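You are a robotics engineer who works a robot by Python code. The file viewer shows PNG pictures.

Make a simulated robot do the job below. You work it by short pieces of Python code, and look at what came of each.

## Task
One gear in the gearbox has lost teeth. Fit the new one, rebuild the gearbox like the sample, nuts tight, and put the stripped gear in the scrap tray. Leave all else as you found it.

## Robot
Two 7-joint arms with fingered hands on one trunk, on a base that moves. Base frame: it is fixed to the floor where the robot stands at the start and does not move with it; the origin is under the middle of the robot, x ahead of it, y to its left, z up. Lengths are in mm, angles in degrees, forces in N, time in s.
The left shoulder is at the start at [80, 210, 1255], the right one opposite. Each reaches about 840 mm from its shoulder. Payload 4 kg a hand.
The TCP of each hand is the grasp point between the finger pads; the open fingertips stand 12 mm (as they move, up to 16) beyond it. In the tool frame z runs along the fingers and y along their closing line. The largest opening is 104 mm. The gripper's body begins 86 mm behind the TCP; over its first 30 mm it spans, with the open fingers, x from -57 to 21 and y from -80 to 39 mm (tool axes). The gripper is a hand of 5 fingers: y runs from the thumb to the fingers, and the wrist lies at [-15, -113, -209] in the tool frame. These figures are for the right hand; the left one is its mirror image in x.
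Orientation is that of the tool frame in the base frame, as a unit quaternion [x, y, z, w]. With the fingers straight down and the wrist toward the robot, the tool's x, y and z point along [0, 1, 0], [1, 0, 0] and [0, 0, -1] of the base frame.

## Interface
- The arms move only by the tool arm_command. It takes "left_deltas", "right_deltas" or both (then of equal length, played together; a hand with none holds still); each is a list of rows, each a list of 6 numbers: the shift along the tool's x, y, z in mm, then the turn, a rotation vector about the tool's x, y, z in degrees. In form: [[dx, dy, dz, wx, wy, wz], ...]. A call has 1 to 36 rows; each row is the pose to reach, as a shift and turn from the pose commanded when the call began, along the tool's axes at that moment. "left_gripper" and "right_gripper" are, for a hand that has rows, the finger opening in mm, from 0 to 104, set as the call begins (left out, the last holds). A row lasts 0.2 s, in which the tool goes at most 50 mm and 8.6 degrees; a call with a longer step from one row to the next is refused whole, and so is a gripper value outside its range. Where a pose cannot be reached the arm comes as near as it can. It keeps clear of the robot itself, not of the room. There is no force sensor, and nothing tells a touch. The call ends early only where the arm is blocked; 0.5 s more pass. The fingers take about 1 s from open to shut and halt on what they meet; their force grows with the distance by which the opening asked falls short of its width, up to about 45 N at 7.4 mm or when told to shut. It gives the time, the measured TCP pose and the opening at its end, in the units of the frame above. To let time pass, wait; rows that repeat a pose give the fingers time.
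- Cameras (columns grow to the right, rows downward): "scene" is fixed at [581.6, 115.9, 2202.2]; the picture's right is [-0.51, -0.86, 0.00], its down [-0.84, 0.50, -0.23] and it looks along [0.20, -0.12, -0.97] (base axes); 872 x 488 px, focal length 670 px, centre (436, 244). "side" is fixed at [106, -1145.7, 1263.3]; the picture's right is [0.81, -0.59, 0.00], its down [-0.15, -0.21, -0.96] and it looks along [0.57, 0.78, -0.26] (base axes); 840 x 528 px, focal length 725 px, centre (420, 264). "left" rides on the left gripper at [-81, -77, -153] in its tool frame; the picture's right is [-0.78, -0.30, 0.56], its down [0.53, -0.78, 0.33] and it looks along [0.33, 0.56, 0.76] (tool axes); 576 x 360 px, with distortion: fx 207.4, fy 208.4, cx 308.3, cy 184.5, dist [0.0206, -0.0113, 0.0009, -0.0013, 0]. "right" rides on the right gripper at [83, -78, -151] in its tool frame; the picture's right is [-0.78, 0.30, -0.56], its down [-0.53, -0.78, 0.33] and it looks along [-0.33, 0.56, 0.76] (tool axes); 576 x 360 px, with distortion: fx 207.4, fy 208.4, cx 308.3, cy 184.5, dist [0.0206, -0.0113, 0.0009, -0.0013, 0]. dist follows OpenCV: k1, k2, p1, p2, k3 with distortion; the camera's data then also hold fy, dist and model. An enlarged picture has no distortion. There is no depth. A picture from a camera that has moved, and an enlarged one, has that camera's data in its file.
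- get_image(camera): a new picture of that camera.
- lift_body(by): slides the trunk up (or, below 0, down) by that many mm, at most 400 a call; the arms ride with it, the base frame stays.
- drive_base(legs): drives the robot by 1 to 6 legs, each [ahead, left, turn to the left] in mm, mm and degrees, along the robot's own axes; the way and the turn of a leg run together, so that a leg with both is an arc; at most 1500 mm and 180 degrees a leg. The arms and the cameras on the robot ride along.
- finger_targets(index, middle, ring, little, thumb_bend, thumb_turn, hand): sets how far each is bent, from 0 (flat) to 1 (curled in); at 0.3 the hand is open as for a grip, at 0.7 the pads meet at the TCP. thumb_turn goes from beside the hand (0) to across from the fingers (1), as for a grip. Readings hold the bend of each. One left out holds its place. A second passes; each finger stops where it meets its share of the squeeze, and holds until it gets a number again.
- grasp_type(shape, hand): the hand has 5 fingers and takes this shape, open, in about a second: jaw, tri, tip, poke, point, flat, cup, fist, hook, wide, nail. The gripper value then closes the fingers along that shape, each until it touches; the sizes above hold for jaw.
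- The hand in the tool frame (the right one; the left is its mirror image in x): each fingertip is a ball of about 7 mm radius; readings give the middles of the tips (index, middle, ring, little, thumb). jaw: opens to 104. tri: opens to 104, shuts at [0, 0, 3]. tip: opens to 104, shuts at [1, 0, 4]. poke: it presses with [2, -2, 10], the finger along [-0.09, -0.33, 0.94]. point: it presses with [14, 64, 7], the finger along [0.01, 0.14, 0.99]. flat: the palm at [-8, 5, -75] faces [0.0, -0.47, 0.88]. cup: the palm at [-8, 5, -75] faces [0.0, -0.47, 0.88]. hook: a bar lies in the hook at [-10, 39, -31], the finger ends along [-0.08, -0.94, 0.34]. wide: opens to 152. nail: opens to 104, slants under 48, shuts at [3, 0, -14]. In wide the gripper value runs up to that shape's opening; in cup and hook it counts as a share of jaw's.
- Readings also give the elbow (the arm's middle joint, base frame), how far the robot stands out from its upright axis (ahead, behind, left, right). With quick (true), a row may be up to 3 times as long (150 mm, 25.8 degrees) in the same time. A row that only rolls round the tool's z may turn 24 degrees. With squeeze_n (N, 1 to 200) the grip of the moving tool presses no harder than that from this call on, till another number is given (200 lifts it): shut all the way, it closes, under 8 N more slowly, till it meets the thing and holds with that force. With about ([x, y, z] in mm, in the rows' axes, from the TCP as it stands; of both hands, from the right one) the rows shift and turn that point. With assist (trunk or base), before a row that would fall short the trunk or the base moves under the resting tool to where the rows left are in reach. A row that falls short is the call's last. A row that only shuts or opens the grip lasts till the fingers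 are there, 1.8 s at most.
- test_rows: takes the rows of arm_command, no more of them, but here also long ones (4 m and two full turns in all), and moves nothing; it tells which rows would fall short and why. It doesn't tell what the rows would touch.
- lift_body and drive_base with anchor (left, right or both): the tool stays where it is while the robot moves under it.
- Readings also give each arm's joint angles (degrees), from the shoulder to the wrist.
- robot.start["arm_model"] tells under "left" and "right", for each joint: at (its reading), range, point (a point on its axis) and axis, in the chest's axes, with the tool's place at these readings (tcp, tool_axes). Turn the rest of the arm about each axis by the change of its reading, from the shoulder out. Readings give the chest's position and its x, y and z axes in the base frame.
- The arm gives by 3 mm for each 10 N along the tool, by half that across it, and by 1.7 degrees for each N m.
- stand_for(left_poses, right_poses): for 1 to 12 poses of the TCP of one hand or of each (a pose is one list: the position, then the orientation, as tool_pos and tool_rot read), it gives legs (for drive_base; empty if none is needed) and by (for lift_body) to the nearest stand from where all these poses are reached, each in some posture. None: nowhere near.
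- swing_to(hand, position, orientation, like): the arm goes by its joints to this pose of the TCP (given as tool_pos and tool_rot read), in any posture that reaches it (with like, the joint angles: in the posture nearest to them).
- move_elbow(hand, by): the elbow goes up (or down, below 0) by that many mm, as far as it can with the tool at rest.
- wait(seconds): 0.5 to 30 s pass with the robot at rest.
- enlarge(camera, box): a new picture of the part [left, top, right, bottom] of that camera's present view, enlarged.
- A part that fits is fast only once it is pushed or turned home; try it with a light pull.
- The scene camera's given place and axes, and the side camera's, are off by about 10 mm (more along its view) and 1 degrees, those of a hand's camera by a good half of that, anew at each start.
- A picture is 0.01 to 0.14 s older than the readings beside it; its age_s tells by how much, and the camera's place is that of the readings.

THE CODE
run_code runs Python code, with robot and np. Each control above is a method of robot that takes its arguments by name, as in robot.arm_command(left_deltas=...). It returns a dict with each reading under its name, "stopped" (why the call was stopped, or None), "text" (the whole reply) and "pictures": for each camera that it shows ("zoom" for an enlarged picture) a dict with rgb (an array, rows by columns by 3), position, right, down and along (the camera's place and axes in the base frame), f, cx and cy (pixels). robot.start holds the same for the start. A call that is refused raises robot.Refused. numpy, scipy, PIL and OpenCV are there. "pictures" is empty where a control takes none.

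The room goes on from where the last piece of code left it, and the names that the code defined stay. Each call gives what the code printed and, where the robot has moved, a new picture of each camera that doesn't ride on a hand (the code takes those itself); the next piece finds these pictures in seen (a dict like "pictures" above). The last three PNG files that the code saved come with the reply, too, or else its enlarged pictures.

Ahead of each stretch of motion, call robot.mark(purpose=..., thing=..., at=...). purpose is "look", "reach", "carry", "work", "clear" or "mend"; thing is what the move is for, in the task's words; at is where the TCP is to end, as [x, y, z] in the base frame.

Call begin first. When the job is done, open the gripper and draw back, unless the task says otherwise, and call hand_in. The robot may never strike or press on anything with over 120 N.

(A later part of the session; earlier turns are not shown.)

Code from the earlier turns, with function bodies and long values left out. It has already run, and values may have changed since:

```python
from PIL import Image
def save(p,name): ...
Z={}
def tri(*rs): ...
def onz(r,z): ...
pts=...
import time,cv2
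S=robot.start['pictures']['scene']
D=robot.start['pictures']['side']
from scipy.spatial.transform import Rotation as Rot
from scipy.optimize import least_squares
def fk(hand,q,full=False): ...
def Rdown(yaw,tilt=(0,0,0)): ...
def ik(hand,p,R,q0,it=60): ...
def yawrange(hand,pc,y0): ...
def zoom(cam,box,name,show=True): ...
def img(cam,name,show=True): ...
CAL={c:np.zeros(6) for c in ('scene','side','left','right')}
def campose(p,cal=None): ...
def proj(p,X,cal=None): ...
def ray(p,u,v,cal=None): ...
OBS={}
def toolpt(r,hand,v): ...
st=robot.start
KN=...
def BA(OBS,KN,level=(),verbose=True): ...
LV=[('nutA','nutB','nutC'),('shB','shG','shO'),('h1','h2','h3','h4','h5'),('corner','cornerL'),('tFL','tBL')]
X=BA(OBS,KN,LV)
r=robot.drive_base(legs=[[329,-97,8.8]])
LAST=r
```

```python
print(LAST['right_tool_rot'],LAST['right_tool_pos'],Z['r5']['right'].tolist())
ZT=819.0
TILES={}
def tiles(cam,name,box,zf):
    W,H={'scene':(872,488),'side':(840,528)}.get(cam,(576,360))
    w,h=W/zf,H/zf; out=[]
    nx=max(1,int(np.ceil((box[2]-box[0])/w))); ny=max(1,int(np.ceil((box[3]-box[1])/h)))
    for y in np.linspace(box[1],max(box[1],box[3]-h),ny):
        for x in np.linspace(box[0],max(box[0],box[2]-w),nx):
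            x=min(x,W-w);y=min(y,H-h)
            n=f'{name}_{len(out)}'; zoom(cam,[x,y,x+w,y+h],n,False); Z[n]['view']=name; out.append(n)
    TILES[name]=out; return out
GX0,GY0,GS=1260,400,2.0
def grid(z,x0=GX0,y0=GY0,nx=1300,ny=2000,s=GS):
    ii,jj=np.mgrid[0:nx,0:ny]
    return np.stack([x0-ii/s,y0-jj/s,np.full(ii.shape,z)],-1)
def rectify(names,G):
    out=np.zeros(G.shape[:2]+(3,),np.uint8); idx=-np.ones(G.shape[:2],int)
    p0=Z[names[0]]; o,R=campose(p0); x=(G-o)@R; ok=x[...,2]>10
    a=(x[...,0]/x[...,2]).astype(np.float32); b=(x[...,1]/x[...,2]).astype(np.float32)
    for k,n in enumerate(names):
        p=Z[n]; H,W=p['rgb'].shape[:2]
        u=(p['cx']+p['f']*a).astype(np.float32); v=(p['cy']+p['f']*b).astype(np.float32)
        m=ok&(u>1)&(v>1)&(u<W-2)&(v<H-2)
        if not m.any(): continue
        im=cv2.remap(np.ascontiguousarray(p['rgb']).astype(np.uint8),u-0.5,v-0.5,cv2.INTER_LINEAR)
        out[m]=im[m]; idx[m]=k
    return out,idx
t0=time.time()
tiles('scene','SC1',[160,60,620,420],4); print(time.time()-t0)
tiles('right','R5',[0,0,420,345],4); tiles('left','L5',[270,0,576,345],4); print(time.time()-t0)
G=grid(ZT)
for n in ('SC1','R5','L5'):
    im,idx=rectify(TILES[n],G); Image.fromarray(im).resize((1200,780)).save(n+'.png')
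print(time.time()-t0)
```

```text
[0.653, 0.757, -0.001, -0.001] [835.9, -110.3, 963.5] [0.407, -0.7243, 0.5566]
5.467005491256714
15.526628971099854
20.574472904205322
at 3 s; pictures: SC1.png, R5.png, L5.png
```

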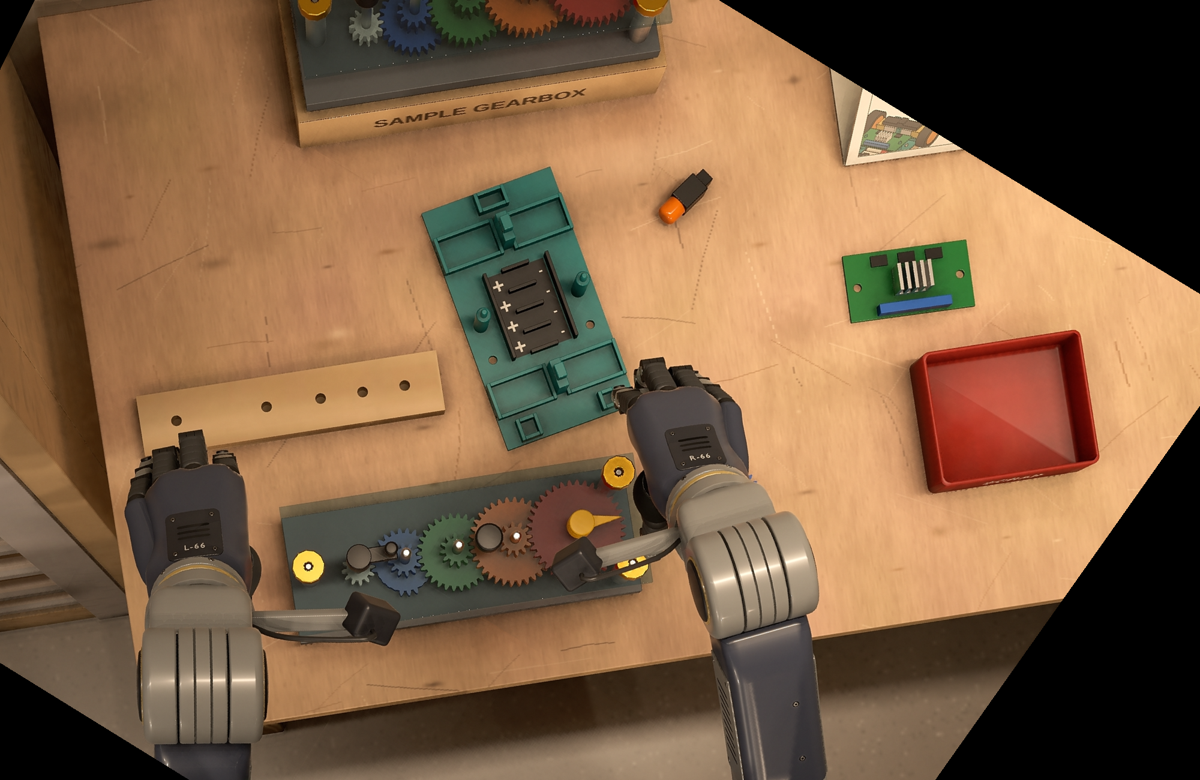

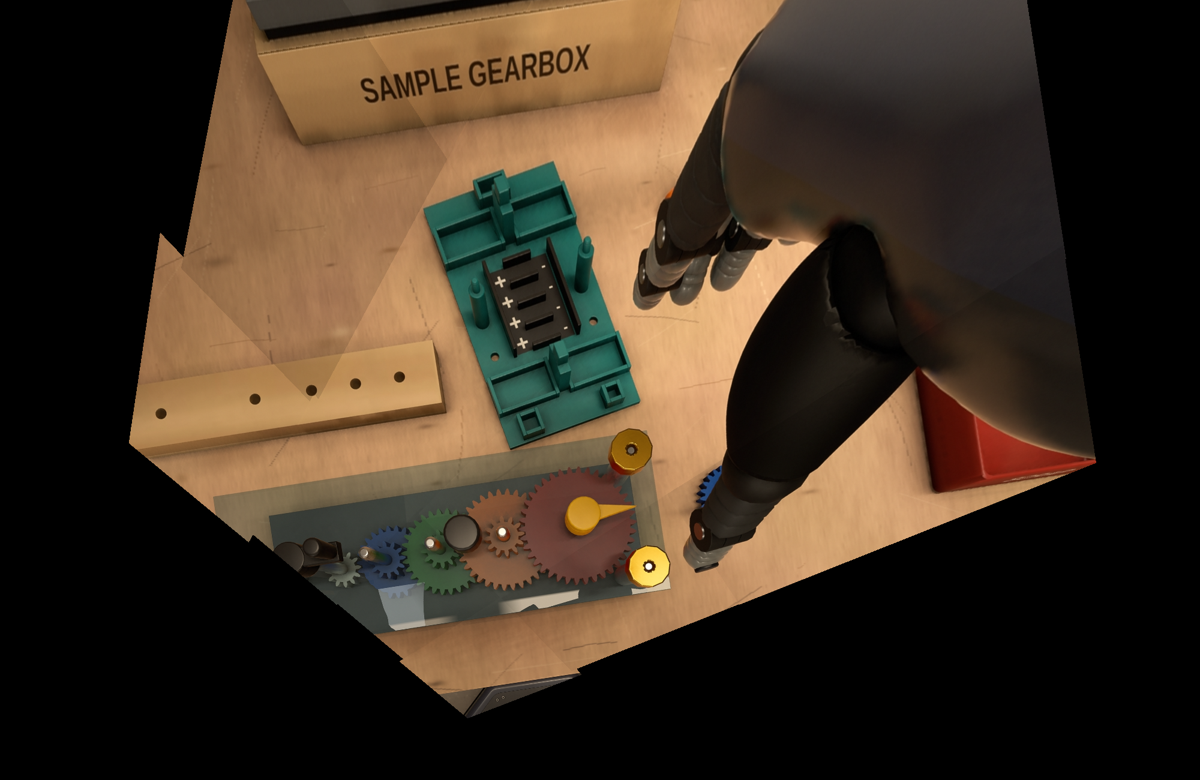

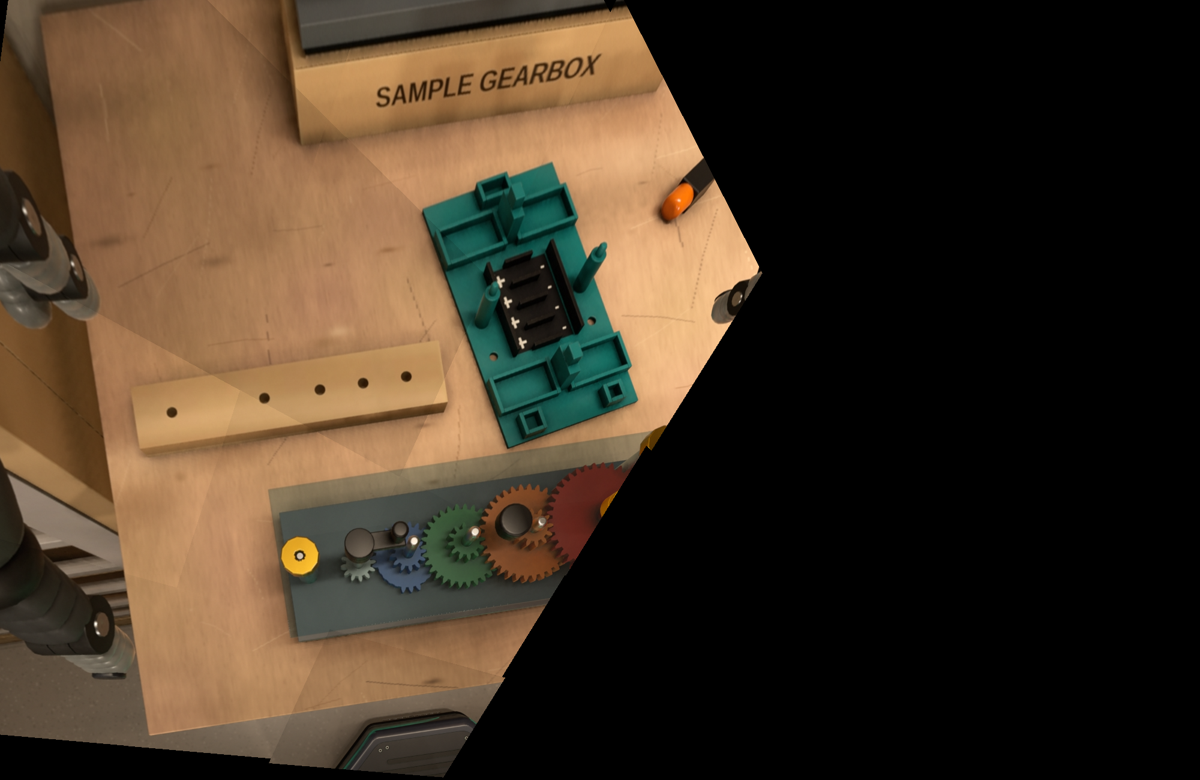

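```python
def bp(im):
    g=np.log(im.astype(np.float32).mean(2)+5)
    return cv2.GaussianBlur(g,(0,0),1.3)-cv2.GaussianBlur(g,(0,0),7)
def woodmask(im):
    f=cv2.GaussianBlur(im,(0,0),1.5).astype(np.float32); r,g,b=f[...,0],f[...,1],f[...,2]
    m=(r>90)&(g/(r+1)>0.56)&(g/(r+1)<0.82)&(b/(r+1)>0.3)&(b/(r+1)<0.66)
    m=cv2.morphologyEx(m.astype(np.uint8),cv2.MORPH_CLOSE,np.ones((5,5),np.uint8))
    return m
REF,REFidx=rectify(TILES['SC1'],G); REFb=bp(REF); m=woodmask(REF)
k=1/0.6
for poly in ([(120,385),(445,335),(455,425),(130,465)],[(270,0),(690,0),(675,100),(290,155)],[(0,0),(45,0),(160,780),(0,780)],[(150,728),(1200,575),(1200,780),(150,780)],[(820,50),(980,140),(840,175)]):
    cv2.fillPoly(m,[(np.array(poly)*k).astype(np.int32)],0)
HW=28
m=cv2.erode(m,np.ones((2*HW+17,2*HW+17),np.uint8))
fe=cv2.goodFeaturesToTrack(REFb,400,0.01,28,mask=m,blockSize=31).reshape(-1,2).astype(int)
print(len(fe))
FE=fe; TOBS={i:[] for i in range(len(fe))}
def addobs(i,names,idx,gx,gy):
    P=np.array([GX0-gy/GS,GY0-gx/GS,ZT]); kk=idx[int(round(gy)),int(round(gx))]
    if kk<0: return
    n=names[kk]; u,v=proj(Z[n],P); TOBS[i].append((n,u,v))
for i,(x,y) in enumerate(fe): addobs(i,TILES['SC1'],REFidx,x,y)
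FEX=np.array([[GX0-y/GS,GY0-x/GS,ZT] for x,y in fe])
def match(names,sr=14,thr=0.6):
    Gz=G.copy(); Gz[...,2]=ZT
    im,idx=rectify(names,Gz); b=bp(im); wm=cv2.erode(woodmask(im),np.ones((2*HW+9,2*HW+9),np.uint8)); out=[]
    for i,(x,y) in enumerate(FE):
        xc=int(round((GY0-FEX[i,1])*GS)); yc=int(round((GX0-FEX[i,0])*GS))
        if yc-HW-sr<0 or xc-HW-sr<0 or yc+HW+sr+1>b.shape[0] or xc+HW+sr+1>b.shape[1] or not wm[yc,xc]: continue
        if len(np.unique(idx[yc-HW:yc+HW,xc-HW:xc+HW]))>2: continue
        c=cv2.matchTemplate(b[yc-HW-sr:yc+HW+sr+1,xc-HW-sr:xc+HW+sr+1],REFb[y-HW:y+HW+1,x-HW:x+HW+1],cv2.TM_CCOEFF_NORMED)
        j,l=np.unravel_index(c.argmax(),c.shape)
        if c[j,l]<thr or j in(0,2*sr) or l in(0,2*sr): continue
        dy=0.5*(c[j-1,l]-c[j+1,l])/(c[j-1,l]-2*c[j,l]+c[j+1,l]); dx=0.5*(c[j,l-1]-c[j,l+1])/(c[j,l-1]-2*c[j,l]+c[j,l+1])
        gx,gy=xc+l-sr+dx,yc+j-sr+dy
        addobs(i,names,idx,gx,gy); out.append(((gx-xc)/GS,(gy-yc)/GS))
    out=np.array(out).reshape(-1,2); print(names[0],len(out),np.median(out,0) if len(out) else '',out.std(0) if len(out) else '')
tiles('side','SD1',[300,240,640,400],5)
for n in ('r1','r2','r3'): Z[n]['view']='R0'
for n in ('l1','l2','l3'): Z[n]['view']='L0'
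match(TILES['R5']);match(TILES['L5']);match(TILES['SD1'],thr=0.55);match(['r1','r3','r2']);match(['l1','l2','l3'])
def around(cam,P,name,zf=6,show=True):
    p=img(cam,'_t',False); u,v=proj(p,P); H,W=p['rgb'].shape[:2]; w,h=W/zf,H/zf
    x=np.clip(u-w/2,0,W-w); y=np.clip(v-h/2,0,H-h); return zoom(cam,[x,y,x+w,y+h],name,show)
def crops(items,fn,half=40,sc=3,cols=5):
    ims=[]
    for n,P,lab in items:
        p=Z[n]; u,v=proj(p,P) if len(P)==3 else P
        M=np.array([[sc,0,-(u-0.5)*sc+half*sc-0.5],[0,sc,-(v-0.5)*sc+half*sc-0.5]],float)
        im=cv2.warpAffine(np.ascontiguousarray(p['rgb']).astype(np.uint8),M,(2*half*sc,2*half*sc),flags=cv2.INTER_CUBIC); c=half*sc
        for a,b in((-12,-4),(4,12)):
            cv2.line(im,(c+a,c),(c+b,c),(0,255,255),1); cv2.line(im,(c,c+a),(c,c+b),(0,255,255),1)
        cv2.putText(im,f'{lab} {u:.0f},{v:.0f}',(2,12),0,0.42,(255,255,255),1); ims.append(im)
    while len(ims)%cols: ims.append(np.zeros_like(ims[0]))
    Image.fromarray(np.vstack([np.hstack(ims[i:i+cols]) for i in range(0,len(ims),cols)])).save(fn)
it=[]
for cam,vw,ns in(('right','R5',('nutB','nutC','ptr','shO','shG','shB','h5','h1')),('left','L5',('nutA','crank','shB','shG','shO','h1','h5'))):
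    for n in ns:
        nm=vw+n; around(cam,X[n],nm,6,False); Z[nm]['view']=vw; it.append((nm,X[n],nm))
crops(it,'cr.png')
```

```text
400
R5_0 93 [ 2.5 -1.4] [0.3 0.6]
L5_0 174 [ 0.9 -1.6] [0.5 0.6]
SD1_0 239 [-0.  -1.3] [0.4 0.9]
r1 99 [ 0.5 -1.2] [0.2 0.4]
l1 146 [ 0.8 -0.8] [0.6 0.4]
at 3 s; pictures: cr.png
```

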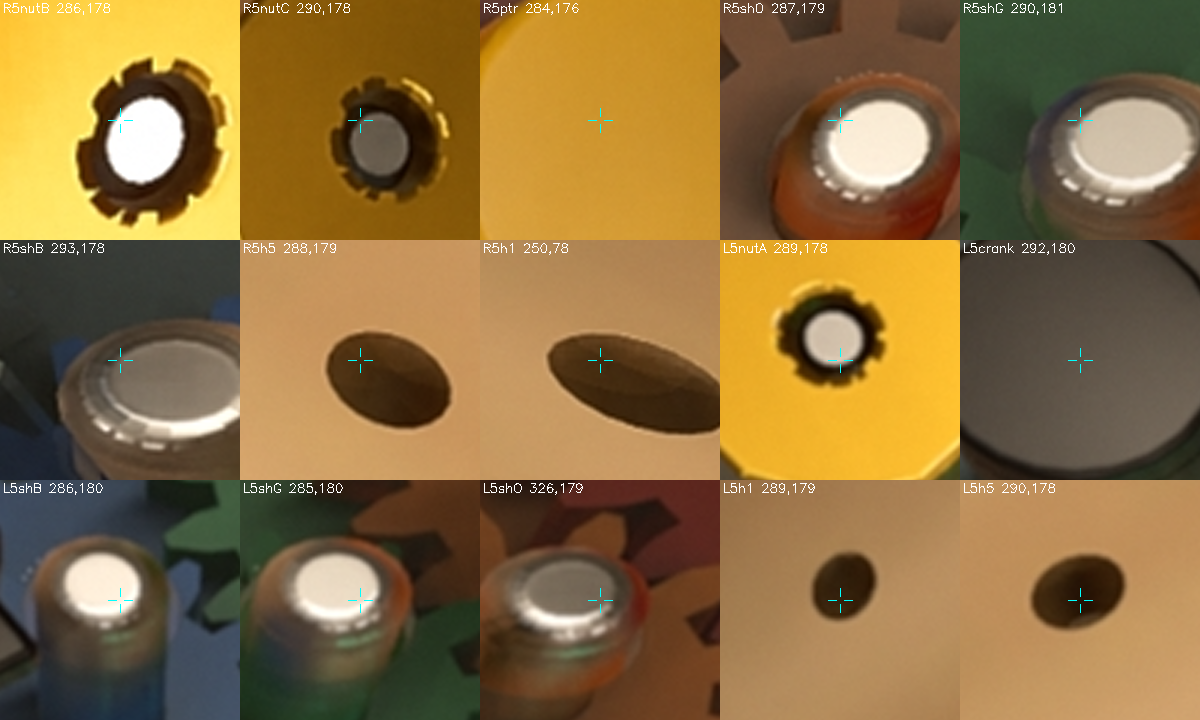

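```python
def pick(name,P,x,y,half=40,sc=3):
    u,v=proj(Z[name],P); return (name,u+(x-half*sc)/sc,v+(y-half*sc)/sc)
for nm,pt,x,y in [('R5','nutB',152,141),('R5','nutC',149,138),('R5','shO',157,139),('R5','shG',173,138),('R5','shB',178,141),('R5','h5',149,140),('R5','h1',161,144),('L5','nutA',111,95),('L5','shB',102,103),('L5','shG',96,106),('L5','shO',89,106),('L5','h1',124,106),('L5','h5',118,112)]:
    OBS[pt].append(pick(nm+pt,X[pt],x,y))
OBS['ptr']=[o for o in OBS['ptr'] if o[0]!='r2']
VC={}
def campose(p,cal=None,vc=None):
    c=(cal or CAL)[p['cam']]; vv=(VC if vc is None else vc).get(p.get('view'))
    if '_R' not in p:
        R=np.array([p['right'],p['down'],p['along']],float).T; U,_,Vt=np.linalg.svd(R); p['_R']=U@Vt
    R=p['_R']; o=np.array(p['position'],float)+R@c[:3]; R=R@Rot.from_rotvec(np.radians(c[3:])).as_matrix()
    if vv is not None: o=o+vv[:3]; R=Rot.from_rotvec(np.radians(vv[3:])).as_matrix()@R
    return o,R
def vkey(n):
    p=Z[n]; return p['cam'] if p['cam'] in('scene','side') else p.get('view',n)
def BA2(level=LV,verbose=True,sp=0.4,sr=0.1):
    global ZT,FEX
    names=list(OBS); cams=list(CAL)
    ab=lambda o:((o[1]-Z[o[0]]['cx'])/Z[o[0]]['f'],(o[2]-Z[o[0]]['cy'])/Z[o[0]]['f'],1.)
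    rep={}; TB={}; PB={}
    ref=np.array([ab(TOBS[i][0]) for i in range(len(FE))]); rep['scene']=TOBS[0][0][0]
    for i in TOBS:
        for o in TOBS[i][1:]:
            rep.setdefault(vkey(o[0]),o[0]); TB.setdefault(vkey(o[0]),[]).append((i,)+ab(o))
    for j,n in enumerate(names):
        for o in OBS[n]:
            rep.setdefault(vkey(o[0]),o[0]); PB.setdefault(vkey(o[0]),[]).append((j,)+ab(o)+(Z[o[0]]['f']/1.3,))
    TB={k:np.array(v) for k,v in TB.items()}; PB={k:np.array(v) for k,v in PB.items()}
    views=[k for k in rep if k not in('scene','side')]
    X0=np.array([tri(*[ray(*o[:3]) for o in OBS[n]])[0] for n in names]); nv=len(views)
    def res(x,rp=False):
        cal={c:x[6*i:6*i+6] for i,c in enumerate(cams)}; zt=x[24]; vc=dict(zip(views,x[25:25+6*nv].reshape(-1,6))); Xp=x[25+6*nv:].reshape(-1,3); out=[]
        for c in cams: out.append(cal[c]/(np.array([6,6,10,.7,.7,.7]) if c in('scene','side') else np.array([4,4,6,.4,.4,.4])))
        for v in views: out.append(vc[v]/np.array([sp]*3+[sr]*3))
        cp={k:campose(Z[n],cal,vc) for k,n in rep.items()}
        o,R=cp['scene']; d=ref@R.T; F=o+d*((zt-o[2])/d[:,2])[:,None]
        for k,a in TB.items():
            o,R=cp[k]; xx=(F[a[:,0].astype(int)]-o)@R; e=(xx[:,:2]/xx[:,2:]-a[:,1:3])*xx[:,2:]**2/np.linalg.norm(xx,axis=1)[:,None]
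            out.append(e.ravel()/0.25)
            if rp: print(k,len(a),'mm med',np.round(np.median(np.abs(e)),2),np.round(vc.get(k,0),2).tolist() if k in vc else '')
        for k,a in PB.items():
            o,R=cp[k]; xx=(Xp[a[:,0].astype(int)]-o)@R; out.append(((xx[:,:2]/xx[:,2:]-a[:,1:3])*a[:,4:5]).ravel())
        for pn,u,v,P,s in KN:
            p=Z[pn]; out.append((proj(p,P,cal)-(u,v))/(s*p['f']/np.linalg.norm(P-p['position'])))
        for grp in level:
            zz=np.array([Xp[names.index(n),2] for n in grp]); out.append((zz-zz.mean())/0.2)
        if rp: return F
        return np.concatenate(out)
    x0=np.r_[np.concatenate([CAL[c] for c in cams]),ZT,np.concatenate([VC.get(v,np.zeros(6)) for v in views]),X0.ravel()]
    s=least_squares(res,x0,loss='soft_l1',x_scale='jac',max_nfev=60)
    for i,c in enumerate(cams): CAL[c]=s.x[6*i:6*i+6]
    ZT=s.x[24]; VC.update(zip(views,s.x[25:25+6*nv].reshape(-1,6))); Xn=dict(zip(names,s.x[25+6*nv:].reshape(-1,3)))
    FEX=res(s.x,True)
    sd=np.sqrt(np.diag(np.linalg.pinv(s.jac.T@s.jac)))
    print('ZT',round(ZT,2),'+-',round(sd[24],2))
    for i,c in enumerate(cams): print(c,np.round(CAL[c],2).tolist(),'+-',np.round(sd[6*i:6*i+6],2).tolist())
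    if verbose:
        for j,n in enumerate(names): print(n,Xn[n],'+-',sd[25+6*nv+3*j:25+6*nv+3*j+3],[np.round(np.linalg.norm(proj(Z[o[0]],Xn[n])-o[1:3]),1).item() for o in OBS[n]])
    return Xn
t0=time.time(); X=BA2(); print(time.time()-t0)
```

```text
R5 93 mm med 0.04 [-0.03, 0.39, -0.55, 0.04, -0.03, 0.02]
L5 174 mm med 0.05 [-0.03, -0.28, -0.25, 0.04, 0.02, 0.0]
L0 146 mm med 0.1 [0.06, 0.33, 0.22, -0.05, 0.01, -0.01]
side 239 mm med 0.04 
R0 99 mm med 0.04 [0.03, -0.46, 0.64, -0.02, 0.03, -0.02]
ZT 818.36 +- 1.6
scene [7.06, 5.92, 4.27, -0.39, 0.67, 1.06] +- [3.43, 2.28, 3.19, 0.06, 0.05, 0.1]
side [1.26, 1.6, 5.18, 0.11, 0.42, 0.04] +- [2.58, 1.32, 5.58, 0.01, 0.1, 0.03]
left [-1.38, 3.03, 7.37, -0.23, 0.61, 0.12] +- [2.19, 1.66, 3.02, 0.09, 0.09, 0.11]
right [8.71, -2.5, 3.32, 0.05, -0.19, 0.11] +- [3.15, 2.48, 1.46, 0.09, 0.08, 0.11]
nutA [776.4 141.9 898.1] +- [1.4 3.3 1.7] [0.2, 0.6, 0.4, 0.3]
crank [782.8 102.3 906.3] +- [1.4 3.4 1.7] [0.6, 0.4, 1.2]
crankh [786.4  77.4 923.9] +- [1.4 3.4 1.7] [0.4, 0.4, 1.4]
shB [788.3  64.8 891.2] +- [1.4 3.4 1.7] [0.5, 0.3, 2.6, 1.5, 0.5, 0.7]
shG [794.5  23.4 891.3] +- [1.3 3.5 1.7] [0.6, 0.5, 2.2, 2.0, 0.8, 1.1]
shO [801.4 -22.  891.3] +- [1.4 3.5 1.7] [0.7, 0.6, 4.6, 0.9, 1.1]
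knob [797.8   0.6 905.6] +- [1.4 3.5 1.7] [0.9, 0.8]
ptr [808.7 -71.5 906.3] +- [1.4 3.6 1.7] [1.5, 0.6, 2.7]
nutB [ 778.6 -112.3  898. ] +- [1.4 3.7 1.7] [0.8, 0.7, 0.2, 0.5]
nutC [ 849.8 -101.6  898. ] +- [1.4 3.7 1.7] [0.2, 0.6, 0.1, 0.3]
new [ 842.8 -203.5  838.4] +- [1.5 3.8 1.7] [1.2, 0.5, 0.8]
corner [ 765.6 -130.4  836.5] +- [1.4 3.7 1.6] [0.6, 0.5, 0.6]
cornerL [721.8 148.7 836.4] +- [1.6 3.3 1.6] [3.4, 1.6, 1.4]
h5 [934.9  63.9 834.3] +- [1.4 3.5 1.6] [1.0, 1.0, 0.4, 0.3, 0.6, 0.4]
h4 [930.1  98.4 834.3] +- [1.5 3.5 1.6] [0.3, 0.6, 0.2]
h3 [924.4 133.  834.3] +- [1.4 3.4 1.6] [1.2, 1.0, 0.5]
h2 [917.8 177.3 834.3] +- [1.5 3.4 1.6] [0.1, 0.1]
h1 [906.6 251.5 834.3] +- [1.4 3.3 1.6] [0.4, 0.3, 0.2, 0.3]
tFL [645.5 276.2 818.7] +- [1.8 4.  1.9] [0.7, 0.1]
tBL [1242.4  366.   818.7] +- [5.5 4.8 1.9] [1.6, 3.7]
2.020167827606201
at 3 s; pictures: none, as the robot has not moved
```

```python
robot.mark(purpose='reach',thing='pointer',at=[809,-72,902])
r=robot.grasp_type(shape='tri',hand='right'); LAST=r
print(r['text'])
zoom('side',[350,170,480,300],'a')
img('right','b')
```

```text
time_s: 4.0
left_tool_pos: [764.3, 192.6, 1059.6]
left_tool_rot: [0.654, 0.757, 0.0, 0.0]
left_gripper_width: 103.6
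left_shape: jaw
left_bend: [0.3, 0.3, 0.3, 0.3, 0.3, 0.97]
left_fingertips: [[-5.6, 58.0, 3.4], [10.8, 58.4, 4.1], [28.6, 60.1, 0.1], [43.2, 56.8, -19.1], [0.7, -59.2, 1.6]]
left_joint angles: [16.6, 34.7, -18.2, 120.1, 10.0, -115.5, 9.4]
left_elbow: [525.4, 219.5, 998.9]
right_tool_pos: [835.8, -110.3, 963.4]
right_tool_rot: [0.653, 0.757, -0.001, -0.001]
right_gripper_width: 102.4
right_shape: tri
right_bend: [0.31, 0.3, 0.92, 0.92, 0.3, 0.97]
right_fingertips: [[8.0, 58.2, 2.8], [-9.4, 58.7, 4.3], [-24.9, -6.4, -49.6], [-36.2, -9.1, -56.3], [0.4, -59.5, 2.2]]
right_joint angles: [-26.3, 20.7, 12.0, 109.3, -12.4, -93.0, 9.0]
right_elbow: [517.1, -213.3, 967.2]
trunk travel left (down, up): [-630.0, 210.0]
robot x, y, heading: [338.3, -70.6, 8.5]
stands out: [563.0, 270.0, 314.0, 296.0]
chest position: [340.3, -71.4, 1254.2]
chest axes: [[0.9893, 0.146, -0.0022], [-0.146, 0.9893, -0.0004], [0.0022, 0.0007, 1.0]]
at 4 s; pictures: scene, side, a.png, b.png
```

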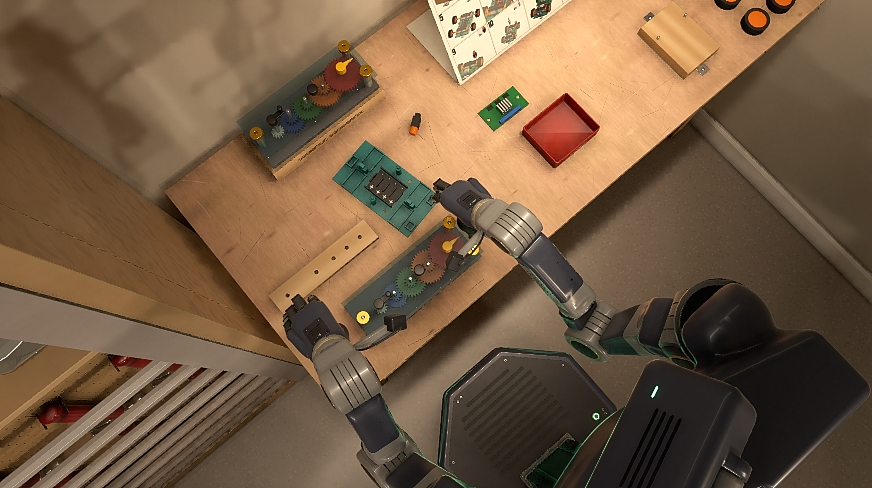

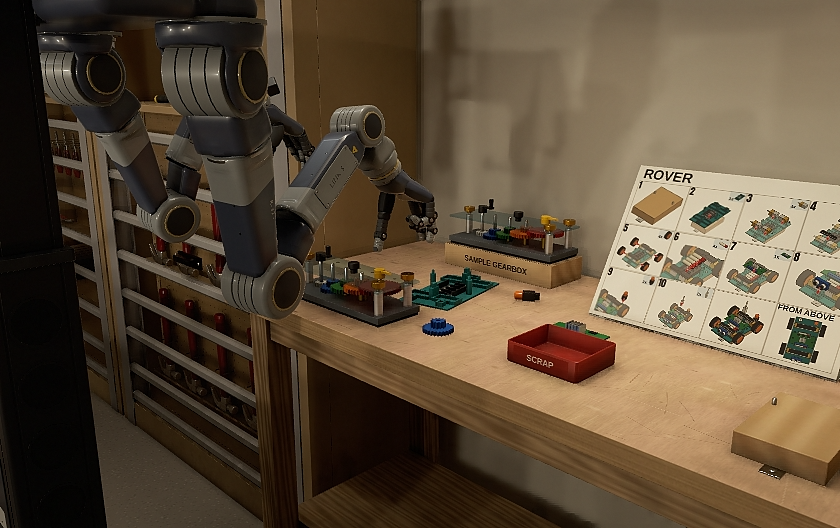

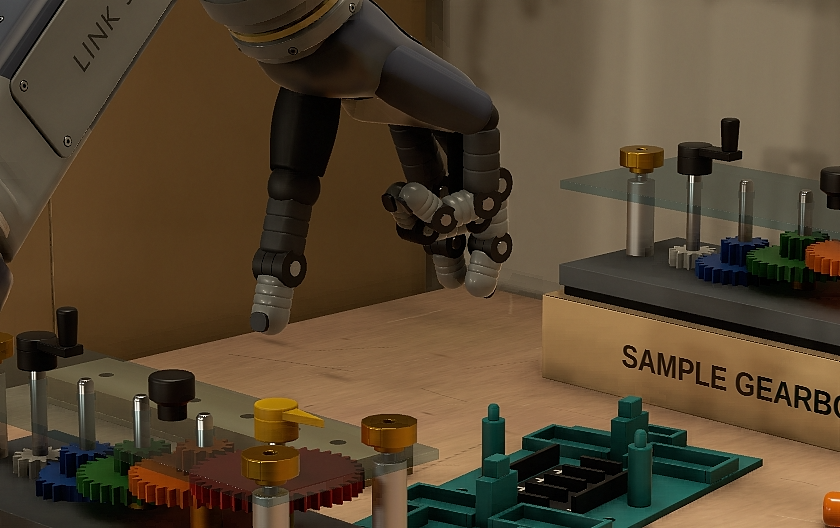

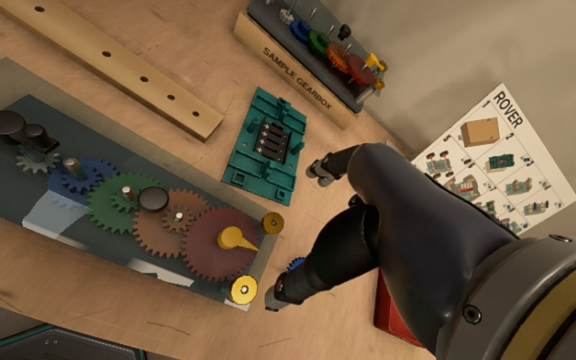

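```python
from scipy.spatial.transform import Slerp
ANG=8.55; O2=np.array([797.8,0.6])
RT=Rot.from_euler('z',ANG,degrees=True).as_matrix()
def W(u,v,z): return RT@np.array([u,v,0.])+np.r_[O2,z]
def UV(P): P=np.asarray(P,float); return (P-np.r_[O2,0])@RT
def pose(h,r=None):
    r=r or LAST; return np.array(r[h+'_tool_pos'],float),Rot.from_quat(r[h+'_tool_rot']).as_matrix()
def Ry(yaw,tilt=(0,0,0)): return Rdown(yaw+ANG,tilt)
def yawof(R): return np.degrees(np.arctan2(R[1,1],R[0,1]))-ANG
def plan(p0,R0,wps,v=200,w=40,rnd=20,acc=2,nmin=1):
    """wps: (pos,R[,speed]); rounded corners, eased ends; v mm/s, w deg/s"""
    Ps=[np.array(p0,float)]+[np.array(a[0],float) for a in wps]; Rs=[R0]+[a[1] for a in wps]; vs=[a[2] if len(a)>2 else v for a in wps]
    T=[0]
    for i in range(len(wps)):
        T.append(T[-1]+max(np.linalg.norm(Ps[i+1]-Ps[i])/vs[i],np.degrees(Rot.from_matrix(Rs[i+1]@Rs[i].T).magnitude())/w,1e-3))
    T=np.array(T); Ps=np.array(Ps); sl=Slerp(T,Rot.from_matrix(np.array(Rs)))
    def at(t):
        p=np.array([np.interp(t,T,Ps[:,k]) for k in range(3)])
        for i in range(1,len(T)-1):
            la,lb=np.linalg.norm(Ps[i]-Ps[i-1]),np.linalg.norm(Ps[i+1]-Ps[i])
            if min(la,lb)<1e-6 or rnd<=0: continue
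            ta=min(rnd/la,0.45)*(T[i]-T[i-1]); tb=min(rnd/lb,0.45)*(T[i+1]-T[i])
            if T[i]-ta<t<T[i]+tb:
                a=Ps[i]+(Ps[i-1]-Ps[i])*ta/(T[i]-T[i-1]); b=Ps[i]+(Ps[i+1]-Ps[i])*tb/(T[i+1]-T[i])
                s=0.5*(t-T[i]+ta)/ta if t<T[i] else 0.5+0.5*(t-T[i])/tb
                p=(1-s)**2*a+2*s*(1-s)*Ps[i]+s*s*b
        return p,sl(min(max(t,0),T[-1])).as_matrix()
    n=max(nmin,int(np.ceil(T[-1]/0.2))+(1 if acc else 0)); wt=np.ones(n)
    if acc and n>2: wt[0]=wt[-1]=0.5
    return [at(t) for t in np.cumsum(wt)/wt.sum()*T[-1]]
def rows(p0,R0,ps): return [np.r_[R0.T@(p-p0),np.degrees(Rot.from_matrix(R0.T@R).as_rotvec())].round(3).tolist() for p,R in ps]
def status(h,r=None):
    r=r or LAST; p,R=pose(h,r)
    print(h,'t',r['time_s'],'uvz',UV(p),'yaw',round(yawof(R),1),'tilt uv',np.round(np.degrees((R[:,2]@RT)[:2]),2).tolist(),'w',r[h+'_gripper_width'],'stopped',r['stopped'])
    ft=r[h+'_fingertips']; print('   tips',ft[0],ft[1],ft[4],'q',r[h+'_joint angles'],'elbow',UV(r[h+'_elbow']),'chest',r['chest position'])
def send(**kw):
    global LAST
    r=robot.arm_command(**kw); LAST=r; return r
def go(h,wps,grip=None,sq=None,test=False,hold=0,**kw):
    p0,R0=pose(h); rw=rows(p0,R0,plan(p0,R0,wps,**kw)); rw+= [rw[-1]]*hold
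    if test: print(len(rw),robot.test_rows(**{h+'_deltas':rw})['text']); return
    a={h+'_deltas':rw}
    if grip is not None: a[h+'_gripper']=grip
    if sq is not None: a['squeeze_n']=sq
    r=send(**a); status(h); return r
def rel(h,d=(0,0,0),yaw=0,n=1,grip=None,sq=None,quiet=False):
    """shift d in bench axes (u,v,z) and turn yaw (ccw from above), from the commanded pose"""
    p0,R0=pose(h); dl=R0.T@(RT@np.array(d,float)); ax=R0.T@np.array([0,0,1.])
    rw=[np.r_[dl*k/n,ax*yaw*k/n].round(3).tolist() for k in range(1,n+1)]
    a={h+'_deltas':rw}
    if grip is not None: a[h+'_gripper']=grip
    if sq is not None: a['squeeze_n']=sq
    r=send(**a)
    if not quiet: status(h)
    return r
for k in ('nutA','crank','shB','shG','shO','knob','ptr','nutB','nutC','new','h5','h1'): print(k,UV(X[k]))
robot.mark(purpose='reach',thing='pointer',at=[808.7,-71.5,902])
r=go('right',[(np.r_[X['ptr'][:2],930],Ry(0))],grip=42,v=80)
print(r['text'][-300:])
zoom('side',[340,215,440,305],'a'); around('right',X['ptr'],'b',3)
```

```text
nutA [ -0.2 142.9 898.1]
crank [  0.3 102.8 906.3]
shB [  0.1  64.9 891.2]
shG [  0.1  23.  891.3]
shO [  0.2 -22.9 891.3]
knob [  0.    0.  905.6]
ptr [  0.1 -73.  906.3]
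nutB [ -35.8 -108.8  898. ]
nutC [  36.2 -108.8  898. ]
new [  14.2 -208.5  838.4]
h5 [145.   42.2 834.3]
h1 [144.9 231.9 834.3]
right t 6.1 uvz [  1.6 -72.9 928.4] yaw -0.1 tilt uv [-0.16, 0.01] w 41.1 stopped None
   tips [8.6, 28.0, 4.3] [-8.6, 28.1, 3.8] [0.1, -29.7, 3.7] q [-32.3, 15.2, 8.3, 107.9, -16.1, -88.2, 19.0] elbow [-336.5 -177.8  961.5] chest [340.2, -71.3, 1254.2]
 turn about the tool's z of: [180.0, -220.0]
trunk travel left (down, up): [-630.0, 210.0]
robot x, y, heading: [338.3, -70.6, 8.5]
stands out: [537.0, 270.0, 314.0, 299.0]
chest position: [340.2, -71.3, 1254.2]
chest axes: [[0.9893, 0.146, -0.0022], [-0.146, 0.9893, -0.0004], [0.0021, 0.0008, 1.0]]
at 6 s; pictures: scene, side, a.png, b.png
```

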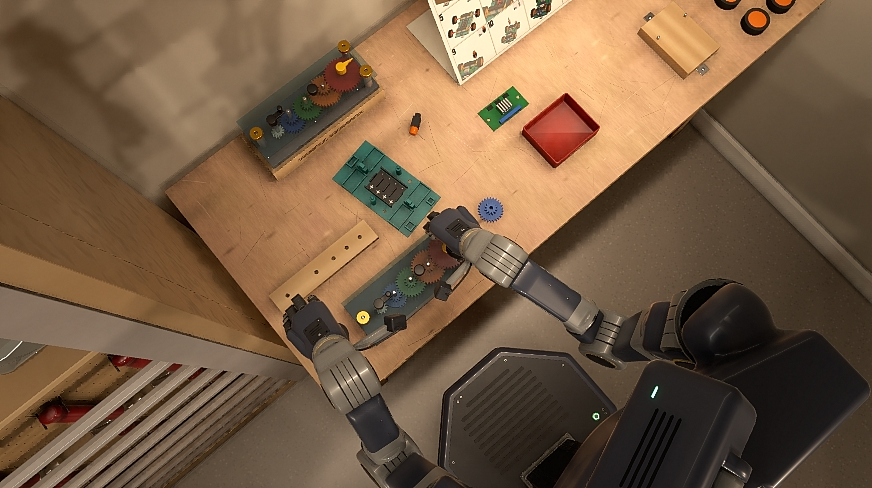

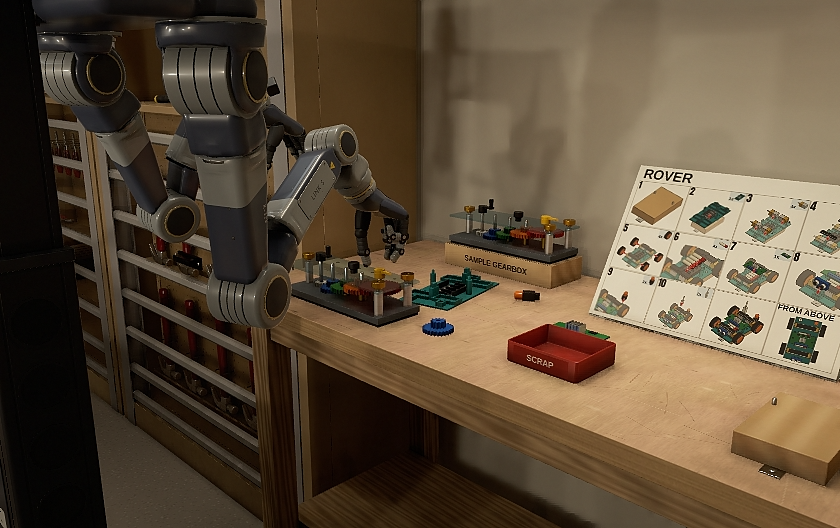

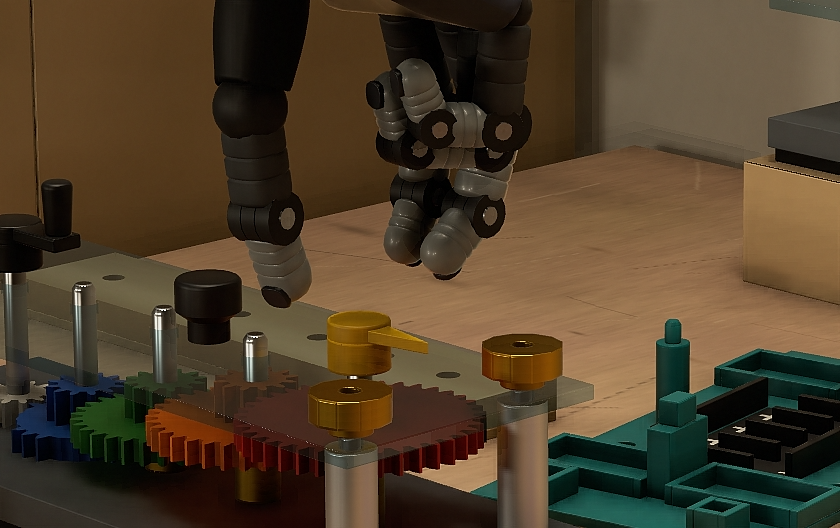

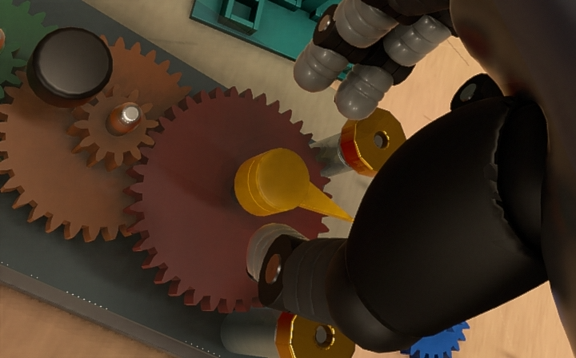

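```python
print(LAST['text'])
def circ(c,r,n=48,R=np.eye(3)):
    t=np.linspace(0,2*np.pi,n); return np.asarray(c)+(np.c_[np.cos(t),np.sin(t),0*t]*r)@R.T
def overlay(name,fn,curves=(),balls=(),pts=(),sc=1.5):
    p=Z[name]; im=cv2.resize(np.ascontiguousarray(p['rgb']).astype(np.uint8),None,fx=sc,fy=sc,interpolation=cv2.INTER_CUBIC)
    def pl(C,col): cv2.polylines(im,[np.round((proj(p,C)*sc-0.5)*16).astype(np.int32)],False,col,1,cv2.LINE_AA,4)
    for C in curves: pl(C,(0,255,255))
    o,_=campose(p)
    for c,r in balls:
        d=(c-o)/np.linalg.norm(c-o); a=np.cross(d,[0.3,0.2,1]); a/=np.linalg.norm(a); pl(circ(c,r,R=np.c_[a,np.cross(d,a),d]),(0,255,0))
    for P in pts:
        u,v=proj(p,P)*sc; cv2.drawMarker(im,(int(u),int(v)),(255,0,255),cv2.MARKER_CROSS,9,1)
    Image.fromarray(im).save(fn)
def tips(h,r=None): r=r or LAST; return [(toolpt(r,h,r[h+'_fingertips'][i]),7) for i in (0,1,4)]
cv=[circ(X['ptr'],10),circ(X['ptr']-[0,0,16],10),circ(X['nutC'],13),circ(X['nutB'],13),circ(X['knob'],11)]
overlay('a','a.png',cv,tips('right')); overlay('b','b.png',cv,tips('right'),sc=2)
def calview(cam,name,box=None,zf=4):
    tiles(cam,name,box or ([0,0,420,345] if cam=='right' else [200,0,576,345]),zf); match(TILES[name])
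calview('right','R6')
```

```text
time_s: 6.1
left_tool_pos: [764.3, 192.7, 1059.6]
left_tool_rot: [0.654, 0.757, 0.0, 0.0]
left_gripper_width: 103.6
left_shape: jaw
left_bend: [0.3, 0.3, 0.3, 0.3, 0.3, 0.97]
left_fingertips: [[-5.6, 58.0, 3.4], [10.8, 58.4, 4.1], [28.6, 60.1, 0.1], [43.2, 56.8, -19.1], [0.7, -59.2, 1.6]]
left_joint angles: [16.6, 34.7, -18.2, 120.0, 10.0, -115.5, 9.4]
left_elbow: [525.4, 219.5, 998.9]
right_tool_pos: [810.2, -71.3, 928.4]
right_tool_rot: [0.653, 0.757, -0.001, -0.001]
right_gripper_width: 41.1
right_shape: tri
right_bend: [0.54, 0.54, 0.95, 0.96, 0.55, 1.0]
right_fingertips: [[8.6, 28.0, 4.3], [-8.6, 28.1, 3.8], [-25.1, -6.9, -54.8], [-37.1, -8.6, -62.2], [0.1, -29.7, 3.7]]
right_joint angles: [-32.3, 15.2, 8.3, 107.9, -16.1, -88.2, 19.0]
right_elbow: [491.5, -225.2, 961.5]
right joints allow a turn about the tool's z of: [180.0, -220.0]
trunk travel left (down, up): [-630.0, 210.0]
robot x, y, heading: [338.3, -70.6, 8.5]
stands out: [537.0, 270.0, 314.0, 299.0]
chest position: [340.2, -71.3, 1254.2]
chest axes: [[0.9893, 0.146, -0.0022], [-0.146, 0.9893, -0.0004], [0.0021, 0.0008, 1.0]]
R6_0 85 [-1.   0.7] [0.4 0.4]
at 6 s; pictures: a.png, b.png
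```

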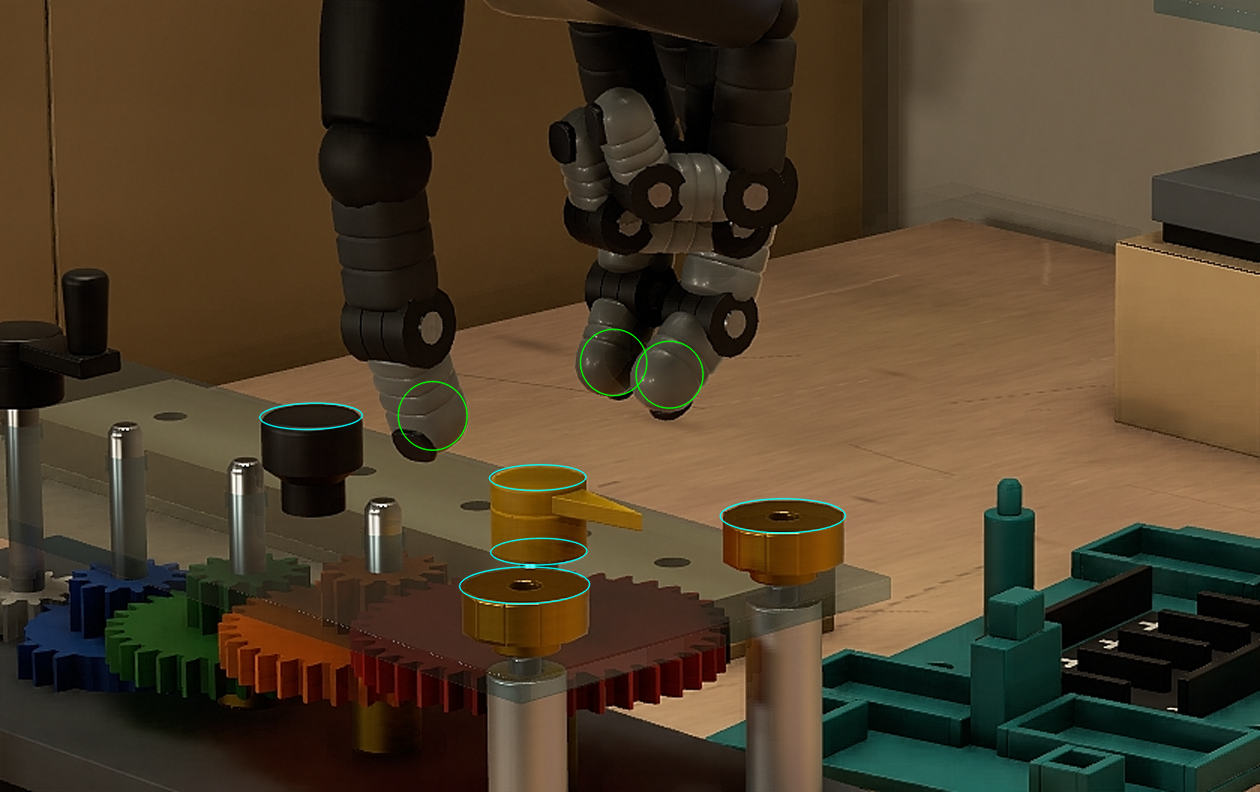

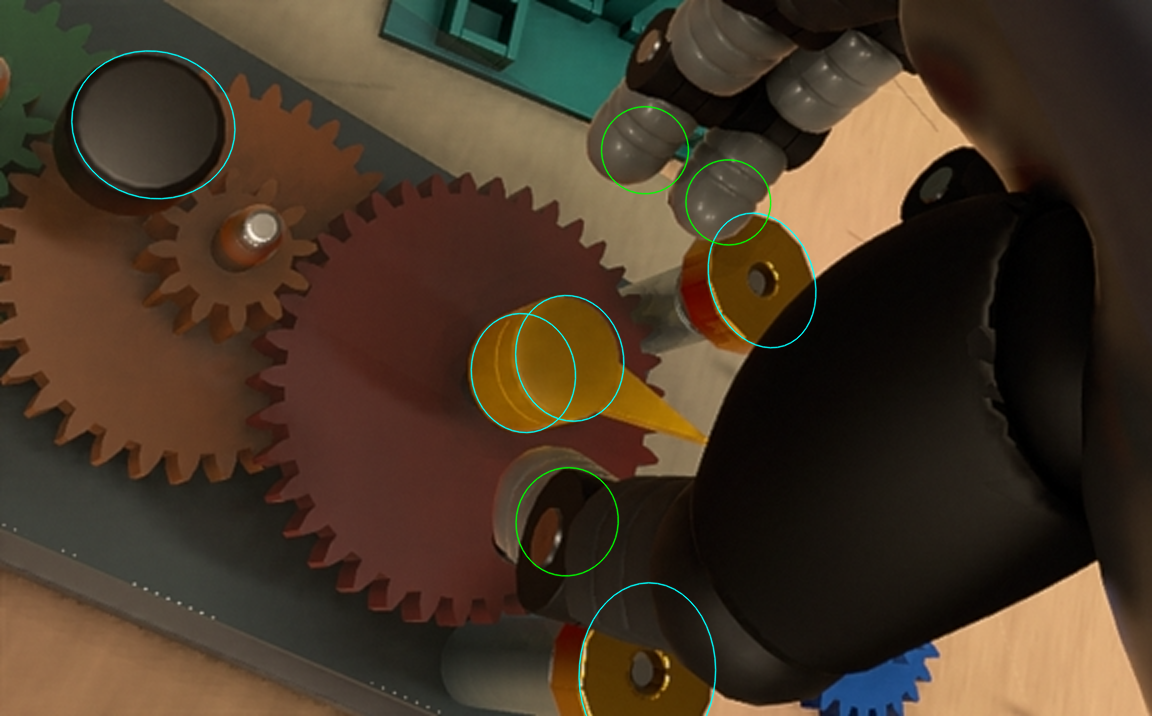

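```python
Z['R6b']=dict(Z['b']);Z['R6b']['view']='R6';Z['SDa']=dict(Z['a'])
tp=tips('right')
KN+=[('R6b',316,71,tp[0][0],0.5),('R6b',356,99,tp[1][0],0.5),('R6b',278.5,257,tp[2][0],0.8),('SDa',610/1.5,362/1.5,tp[0][0],0.7),('SDa',670/1.5,375/1.5,tp[1][0],0.7),('SDa',429/1.5,414/1.5,tp[2][0],0.7)]
OBS['shO'].append(('R6b',260/2,227/2)); OBS['nutC'].append(('R6b',763/2,279/2)); OBS['nutB'].append(('R6b',649/2,673/2)); OBS['knob'].append(('R6b',151/2,122/2))
X=BA2()
for pn,u,v,P,s_ in KN: print(pn,proj(Z[pn],P)-(u,v))
print(VC['R6'])
for k in ('nutA','crank','shB','shG','shO','knob','ptr','nutB','nutC','new','h5','h1'): print(k,UV(X[k]))
```

```text
R5 93 mm med 0.04 [-0.33, 1.0, -0.31, 0.03, 0.02, 0.05]
L5 174 mm med 0.05 [-0.08, -0.18, -0.26, 0.04, 0.02, 0.01]
L0 146 mm med 0.1 [0.1, 0.19, 0.23, -0.06, 0.01, -0.01]
R6 85 mm med 0.04 [0.14, -0.16, -0.4, 0.05, -0.01, -0.04]
side 239 mm med 0.04 
R0 99 mm med 0.04 [-0.08, -0.17, 0.87, -0.02, 0.07, -0.0]
ZT 818.8 +- 0.46
scene [8.65, 4.97, 3.45, -0.4, 0.67, 1.01] +- [1.22, 1.41, 1.56, 0.06, 0.05, 0.08]
side [3.22, 1.54, 3.25, 0.11, 0.37, 0.03] +- [1.83, 0.44, 1.73, 0.01, 0.08, 0.02]
left [-0.21, 2.35, 5.99, -0.26, 0.6, 0.09] +- [0.67, 0.54, 0.72, 0.09, 0.09, 0.1]
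right [10.63, -1.14, 3.7, 0.1, -0.19, 0.11] +- [0.42, 0.42, 0.62, 0.08, 0.07, 0.09]
nutA [776.  140.3 898.5] +- [0.5 0.6 0.5] [0.2, 0.6, 0.4, 0.3]
crank [782.5 100.6 906.7] +- [0.5 0.6 0.6] [0.6, 0.5, 1.2]
crankh [786.1  75.8 924.4] +- [0.5 0.6 0.5] [0.4, 0.4, 1.4]
shB [788.   63.2 891.7] +- [0.5 0.6 0.5] [0.5, 0.3, 2.5, 1.4, 0.5, 0.7]
shG [794.2  21.8 891.7] +- [0.5 0.5 0.5] [0.5, 0.6, 2.2, 2.0, 0.8, 1.0]
shO [801.1 -23.7 891.7] +- [0.5 0.5 0.5] [0.8, 0.5, 4.7, 0.6, 1.3, 1.5]
knob [797.6  -1.  906.1] +- [0.5 0.6 0.5] [1.1, 0.5, 0.3]
ptr [808.5 -73.2 906.7] +- [0.6 0.7 0.5] [1.5, 0.6, 2.6]
nutB [ 778.4 -114.1  898.5] +- [0.5 0.5 0.5] [0.8, 0.7, 0.2, 0.7, 0.7]
nutC [ 849.6 -103.2  898.5] +- [0.5 0.6 0.5] [0.1, 0.5, 0.1, 0.4, 0.6]
new [ 842.7 -205.2  838.9] +- [0.7 0.7 0.6] [1.2, 0.5, 0.8]
corner [ 765.5 -132.2  836.9] +- [0.6 0.6 0.5] [0.7, 0.5, 0.6]
cornerL [721.4 147.  836.8] +- [0.9 0.7 0.6] [3.4, 1.6, 1.5]
h5 [934.6  62.4 834.8] +- [0.5 0.6 0.5] [1.0, 1.1, 0.4, 0.4, 0.6, 0.4]
h4 [929.8  96.9 834.8] +- [0.8 0.7 0.5] [0.3, 0.6, 0.2]
h3 [924.1 131.5 834.8] +- [0.6 0.8 0.5] [1.2, 1.0, 0.5]
h2 [917.4 175.8 834.8] +- [0.8 0.8 0.5] [0.1, 0.1]
h1 [906.2 250.1 834.8] +- [0.7 0.8 0.5] [0.4, 0.3, 0.2, 0.3]
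tFL [644.9 274.5 819.1] +- [1.2 2.6 1. ] [0.7, 0.1]
tBL [1241.9  364.8  819.1] +- [5.4 3.6 1.1] [1.6, 3.7]
h2 [-1.3  2. ]
h2 [-0.4 -3.4]
R6b [0.8 0.2]
R6b [ 2.7 -1.6]
R6b [-1.6 -0.2]
SDa [0.1 0.6]
SDa [-2.7  0.1]
SDa [0.1 1.5]
[ 0.1 -0.2 -0.4  0.  -0.  -0. ]
nutA [ -0.8 141.4 898.5]
crank [ -0.3 101.2 906.7]
shB [ -0.4  63.4 891.7]
shG [ -0.4  21.5 891.7]
shO [ -0.4 -24.5 891.7]
knob [ -0.4  -1.6 906.1]
ptr [ -0.3 -74.6 906.7]
nutB [ -36.2 -110.6  898.5]
nutC [  35.8 -110.4  898.5]
new [  13.8 -210.1  838.9]
h5 [144.5  40.7 834.8]
h1 [144.3 230.6 834.8]
at 6 s; pictures: none, as the robot has not moved
```

```python
O2=np.array([797.6,-1.0])
go('right',[(W(-0.7,-73,903),Ry(0))],v=60)
r=rel('right',n=1,grip=0,sq=25)
around('side',X['ptr'],'a',6); around('right',X['ptr'],'b',4)
overlay('a','a.png',[circ(X['ptr'],10)],tips('right'),sc=1.3)
```

```text
right t 7.4 uvz [ -1.6 -71.9 904.4] yaw -0.1 tilt uv [-0.16, 0.01] w 40.9 stopped None
   tips [8.6, 28.0, 4.3] [-8.6, 28.1, 3.8] [0.1, -29.7, 3.7] q [-32.3, 11.5, 8.3, 106.6, -15.7, -83.5, 20.6] elbow [-353.1 -187.1  959.6] chest [340.1, -71.4, 1254.2]
right t 9.3 uvz [ -1.2 -73.2 904.9] yaw -0.1 tilt uv [-0.16, 0.01] w 12.1 stopped None
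   tips [8.2, 12.3, 4.1] [-9.9, 13.0, 3.4] [0.9, -12.7, 2.5] q [-32.3, 11.5, 8.3, 106.6, -15.8, -83.4, 20.6] elbow [-353.1 -187.1  959.6] chest [340.3, -71.3, 1254.2]
at 9 s; pictures: scene, side, b.png, a.png
```

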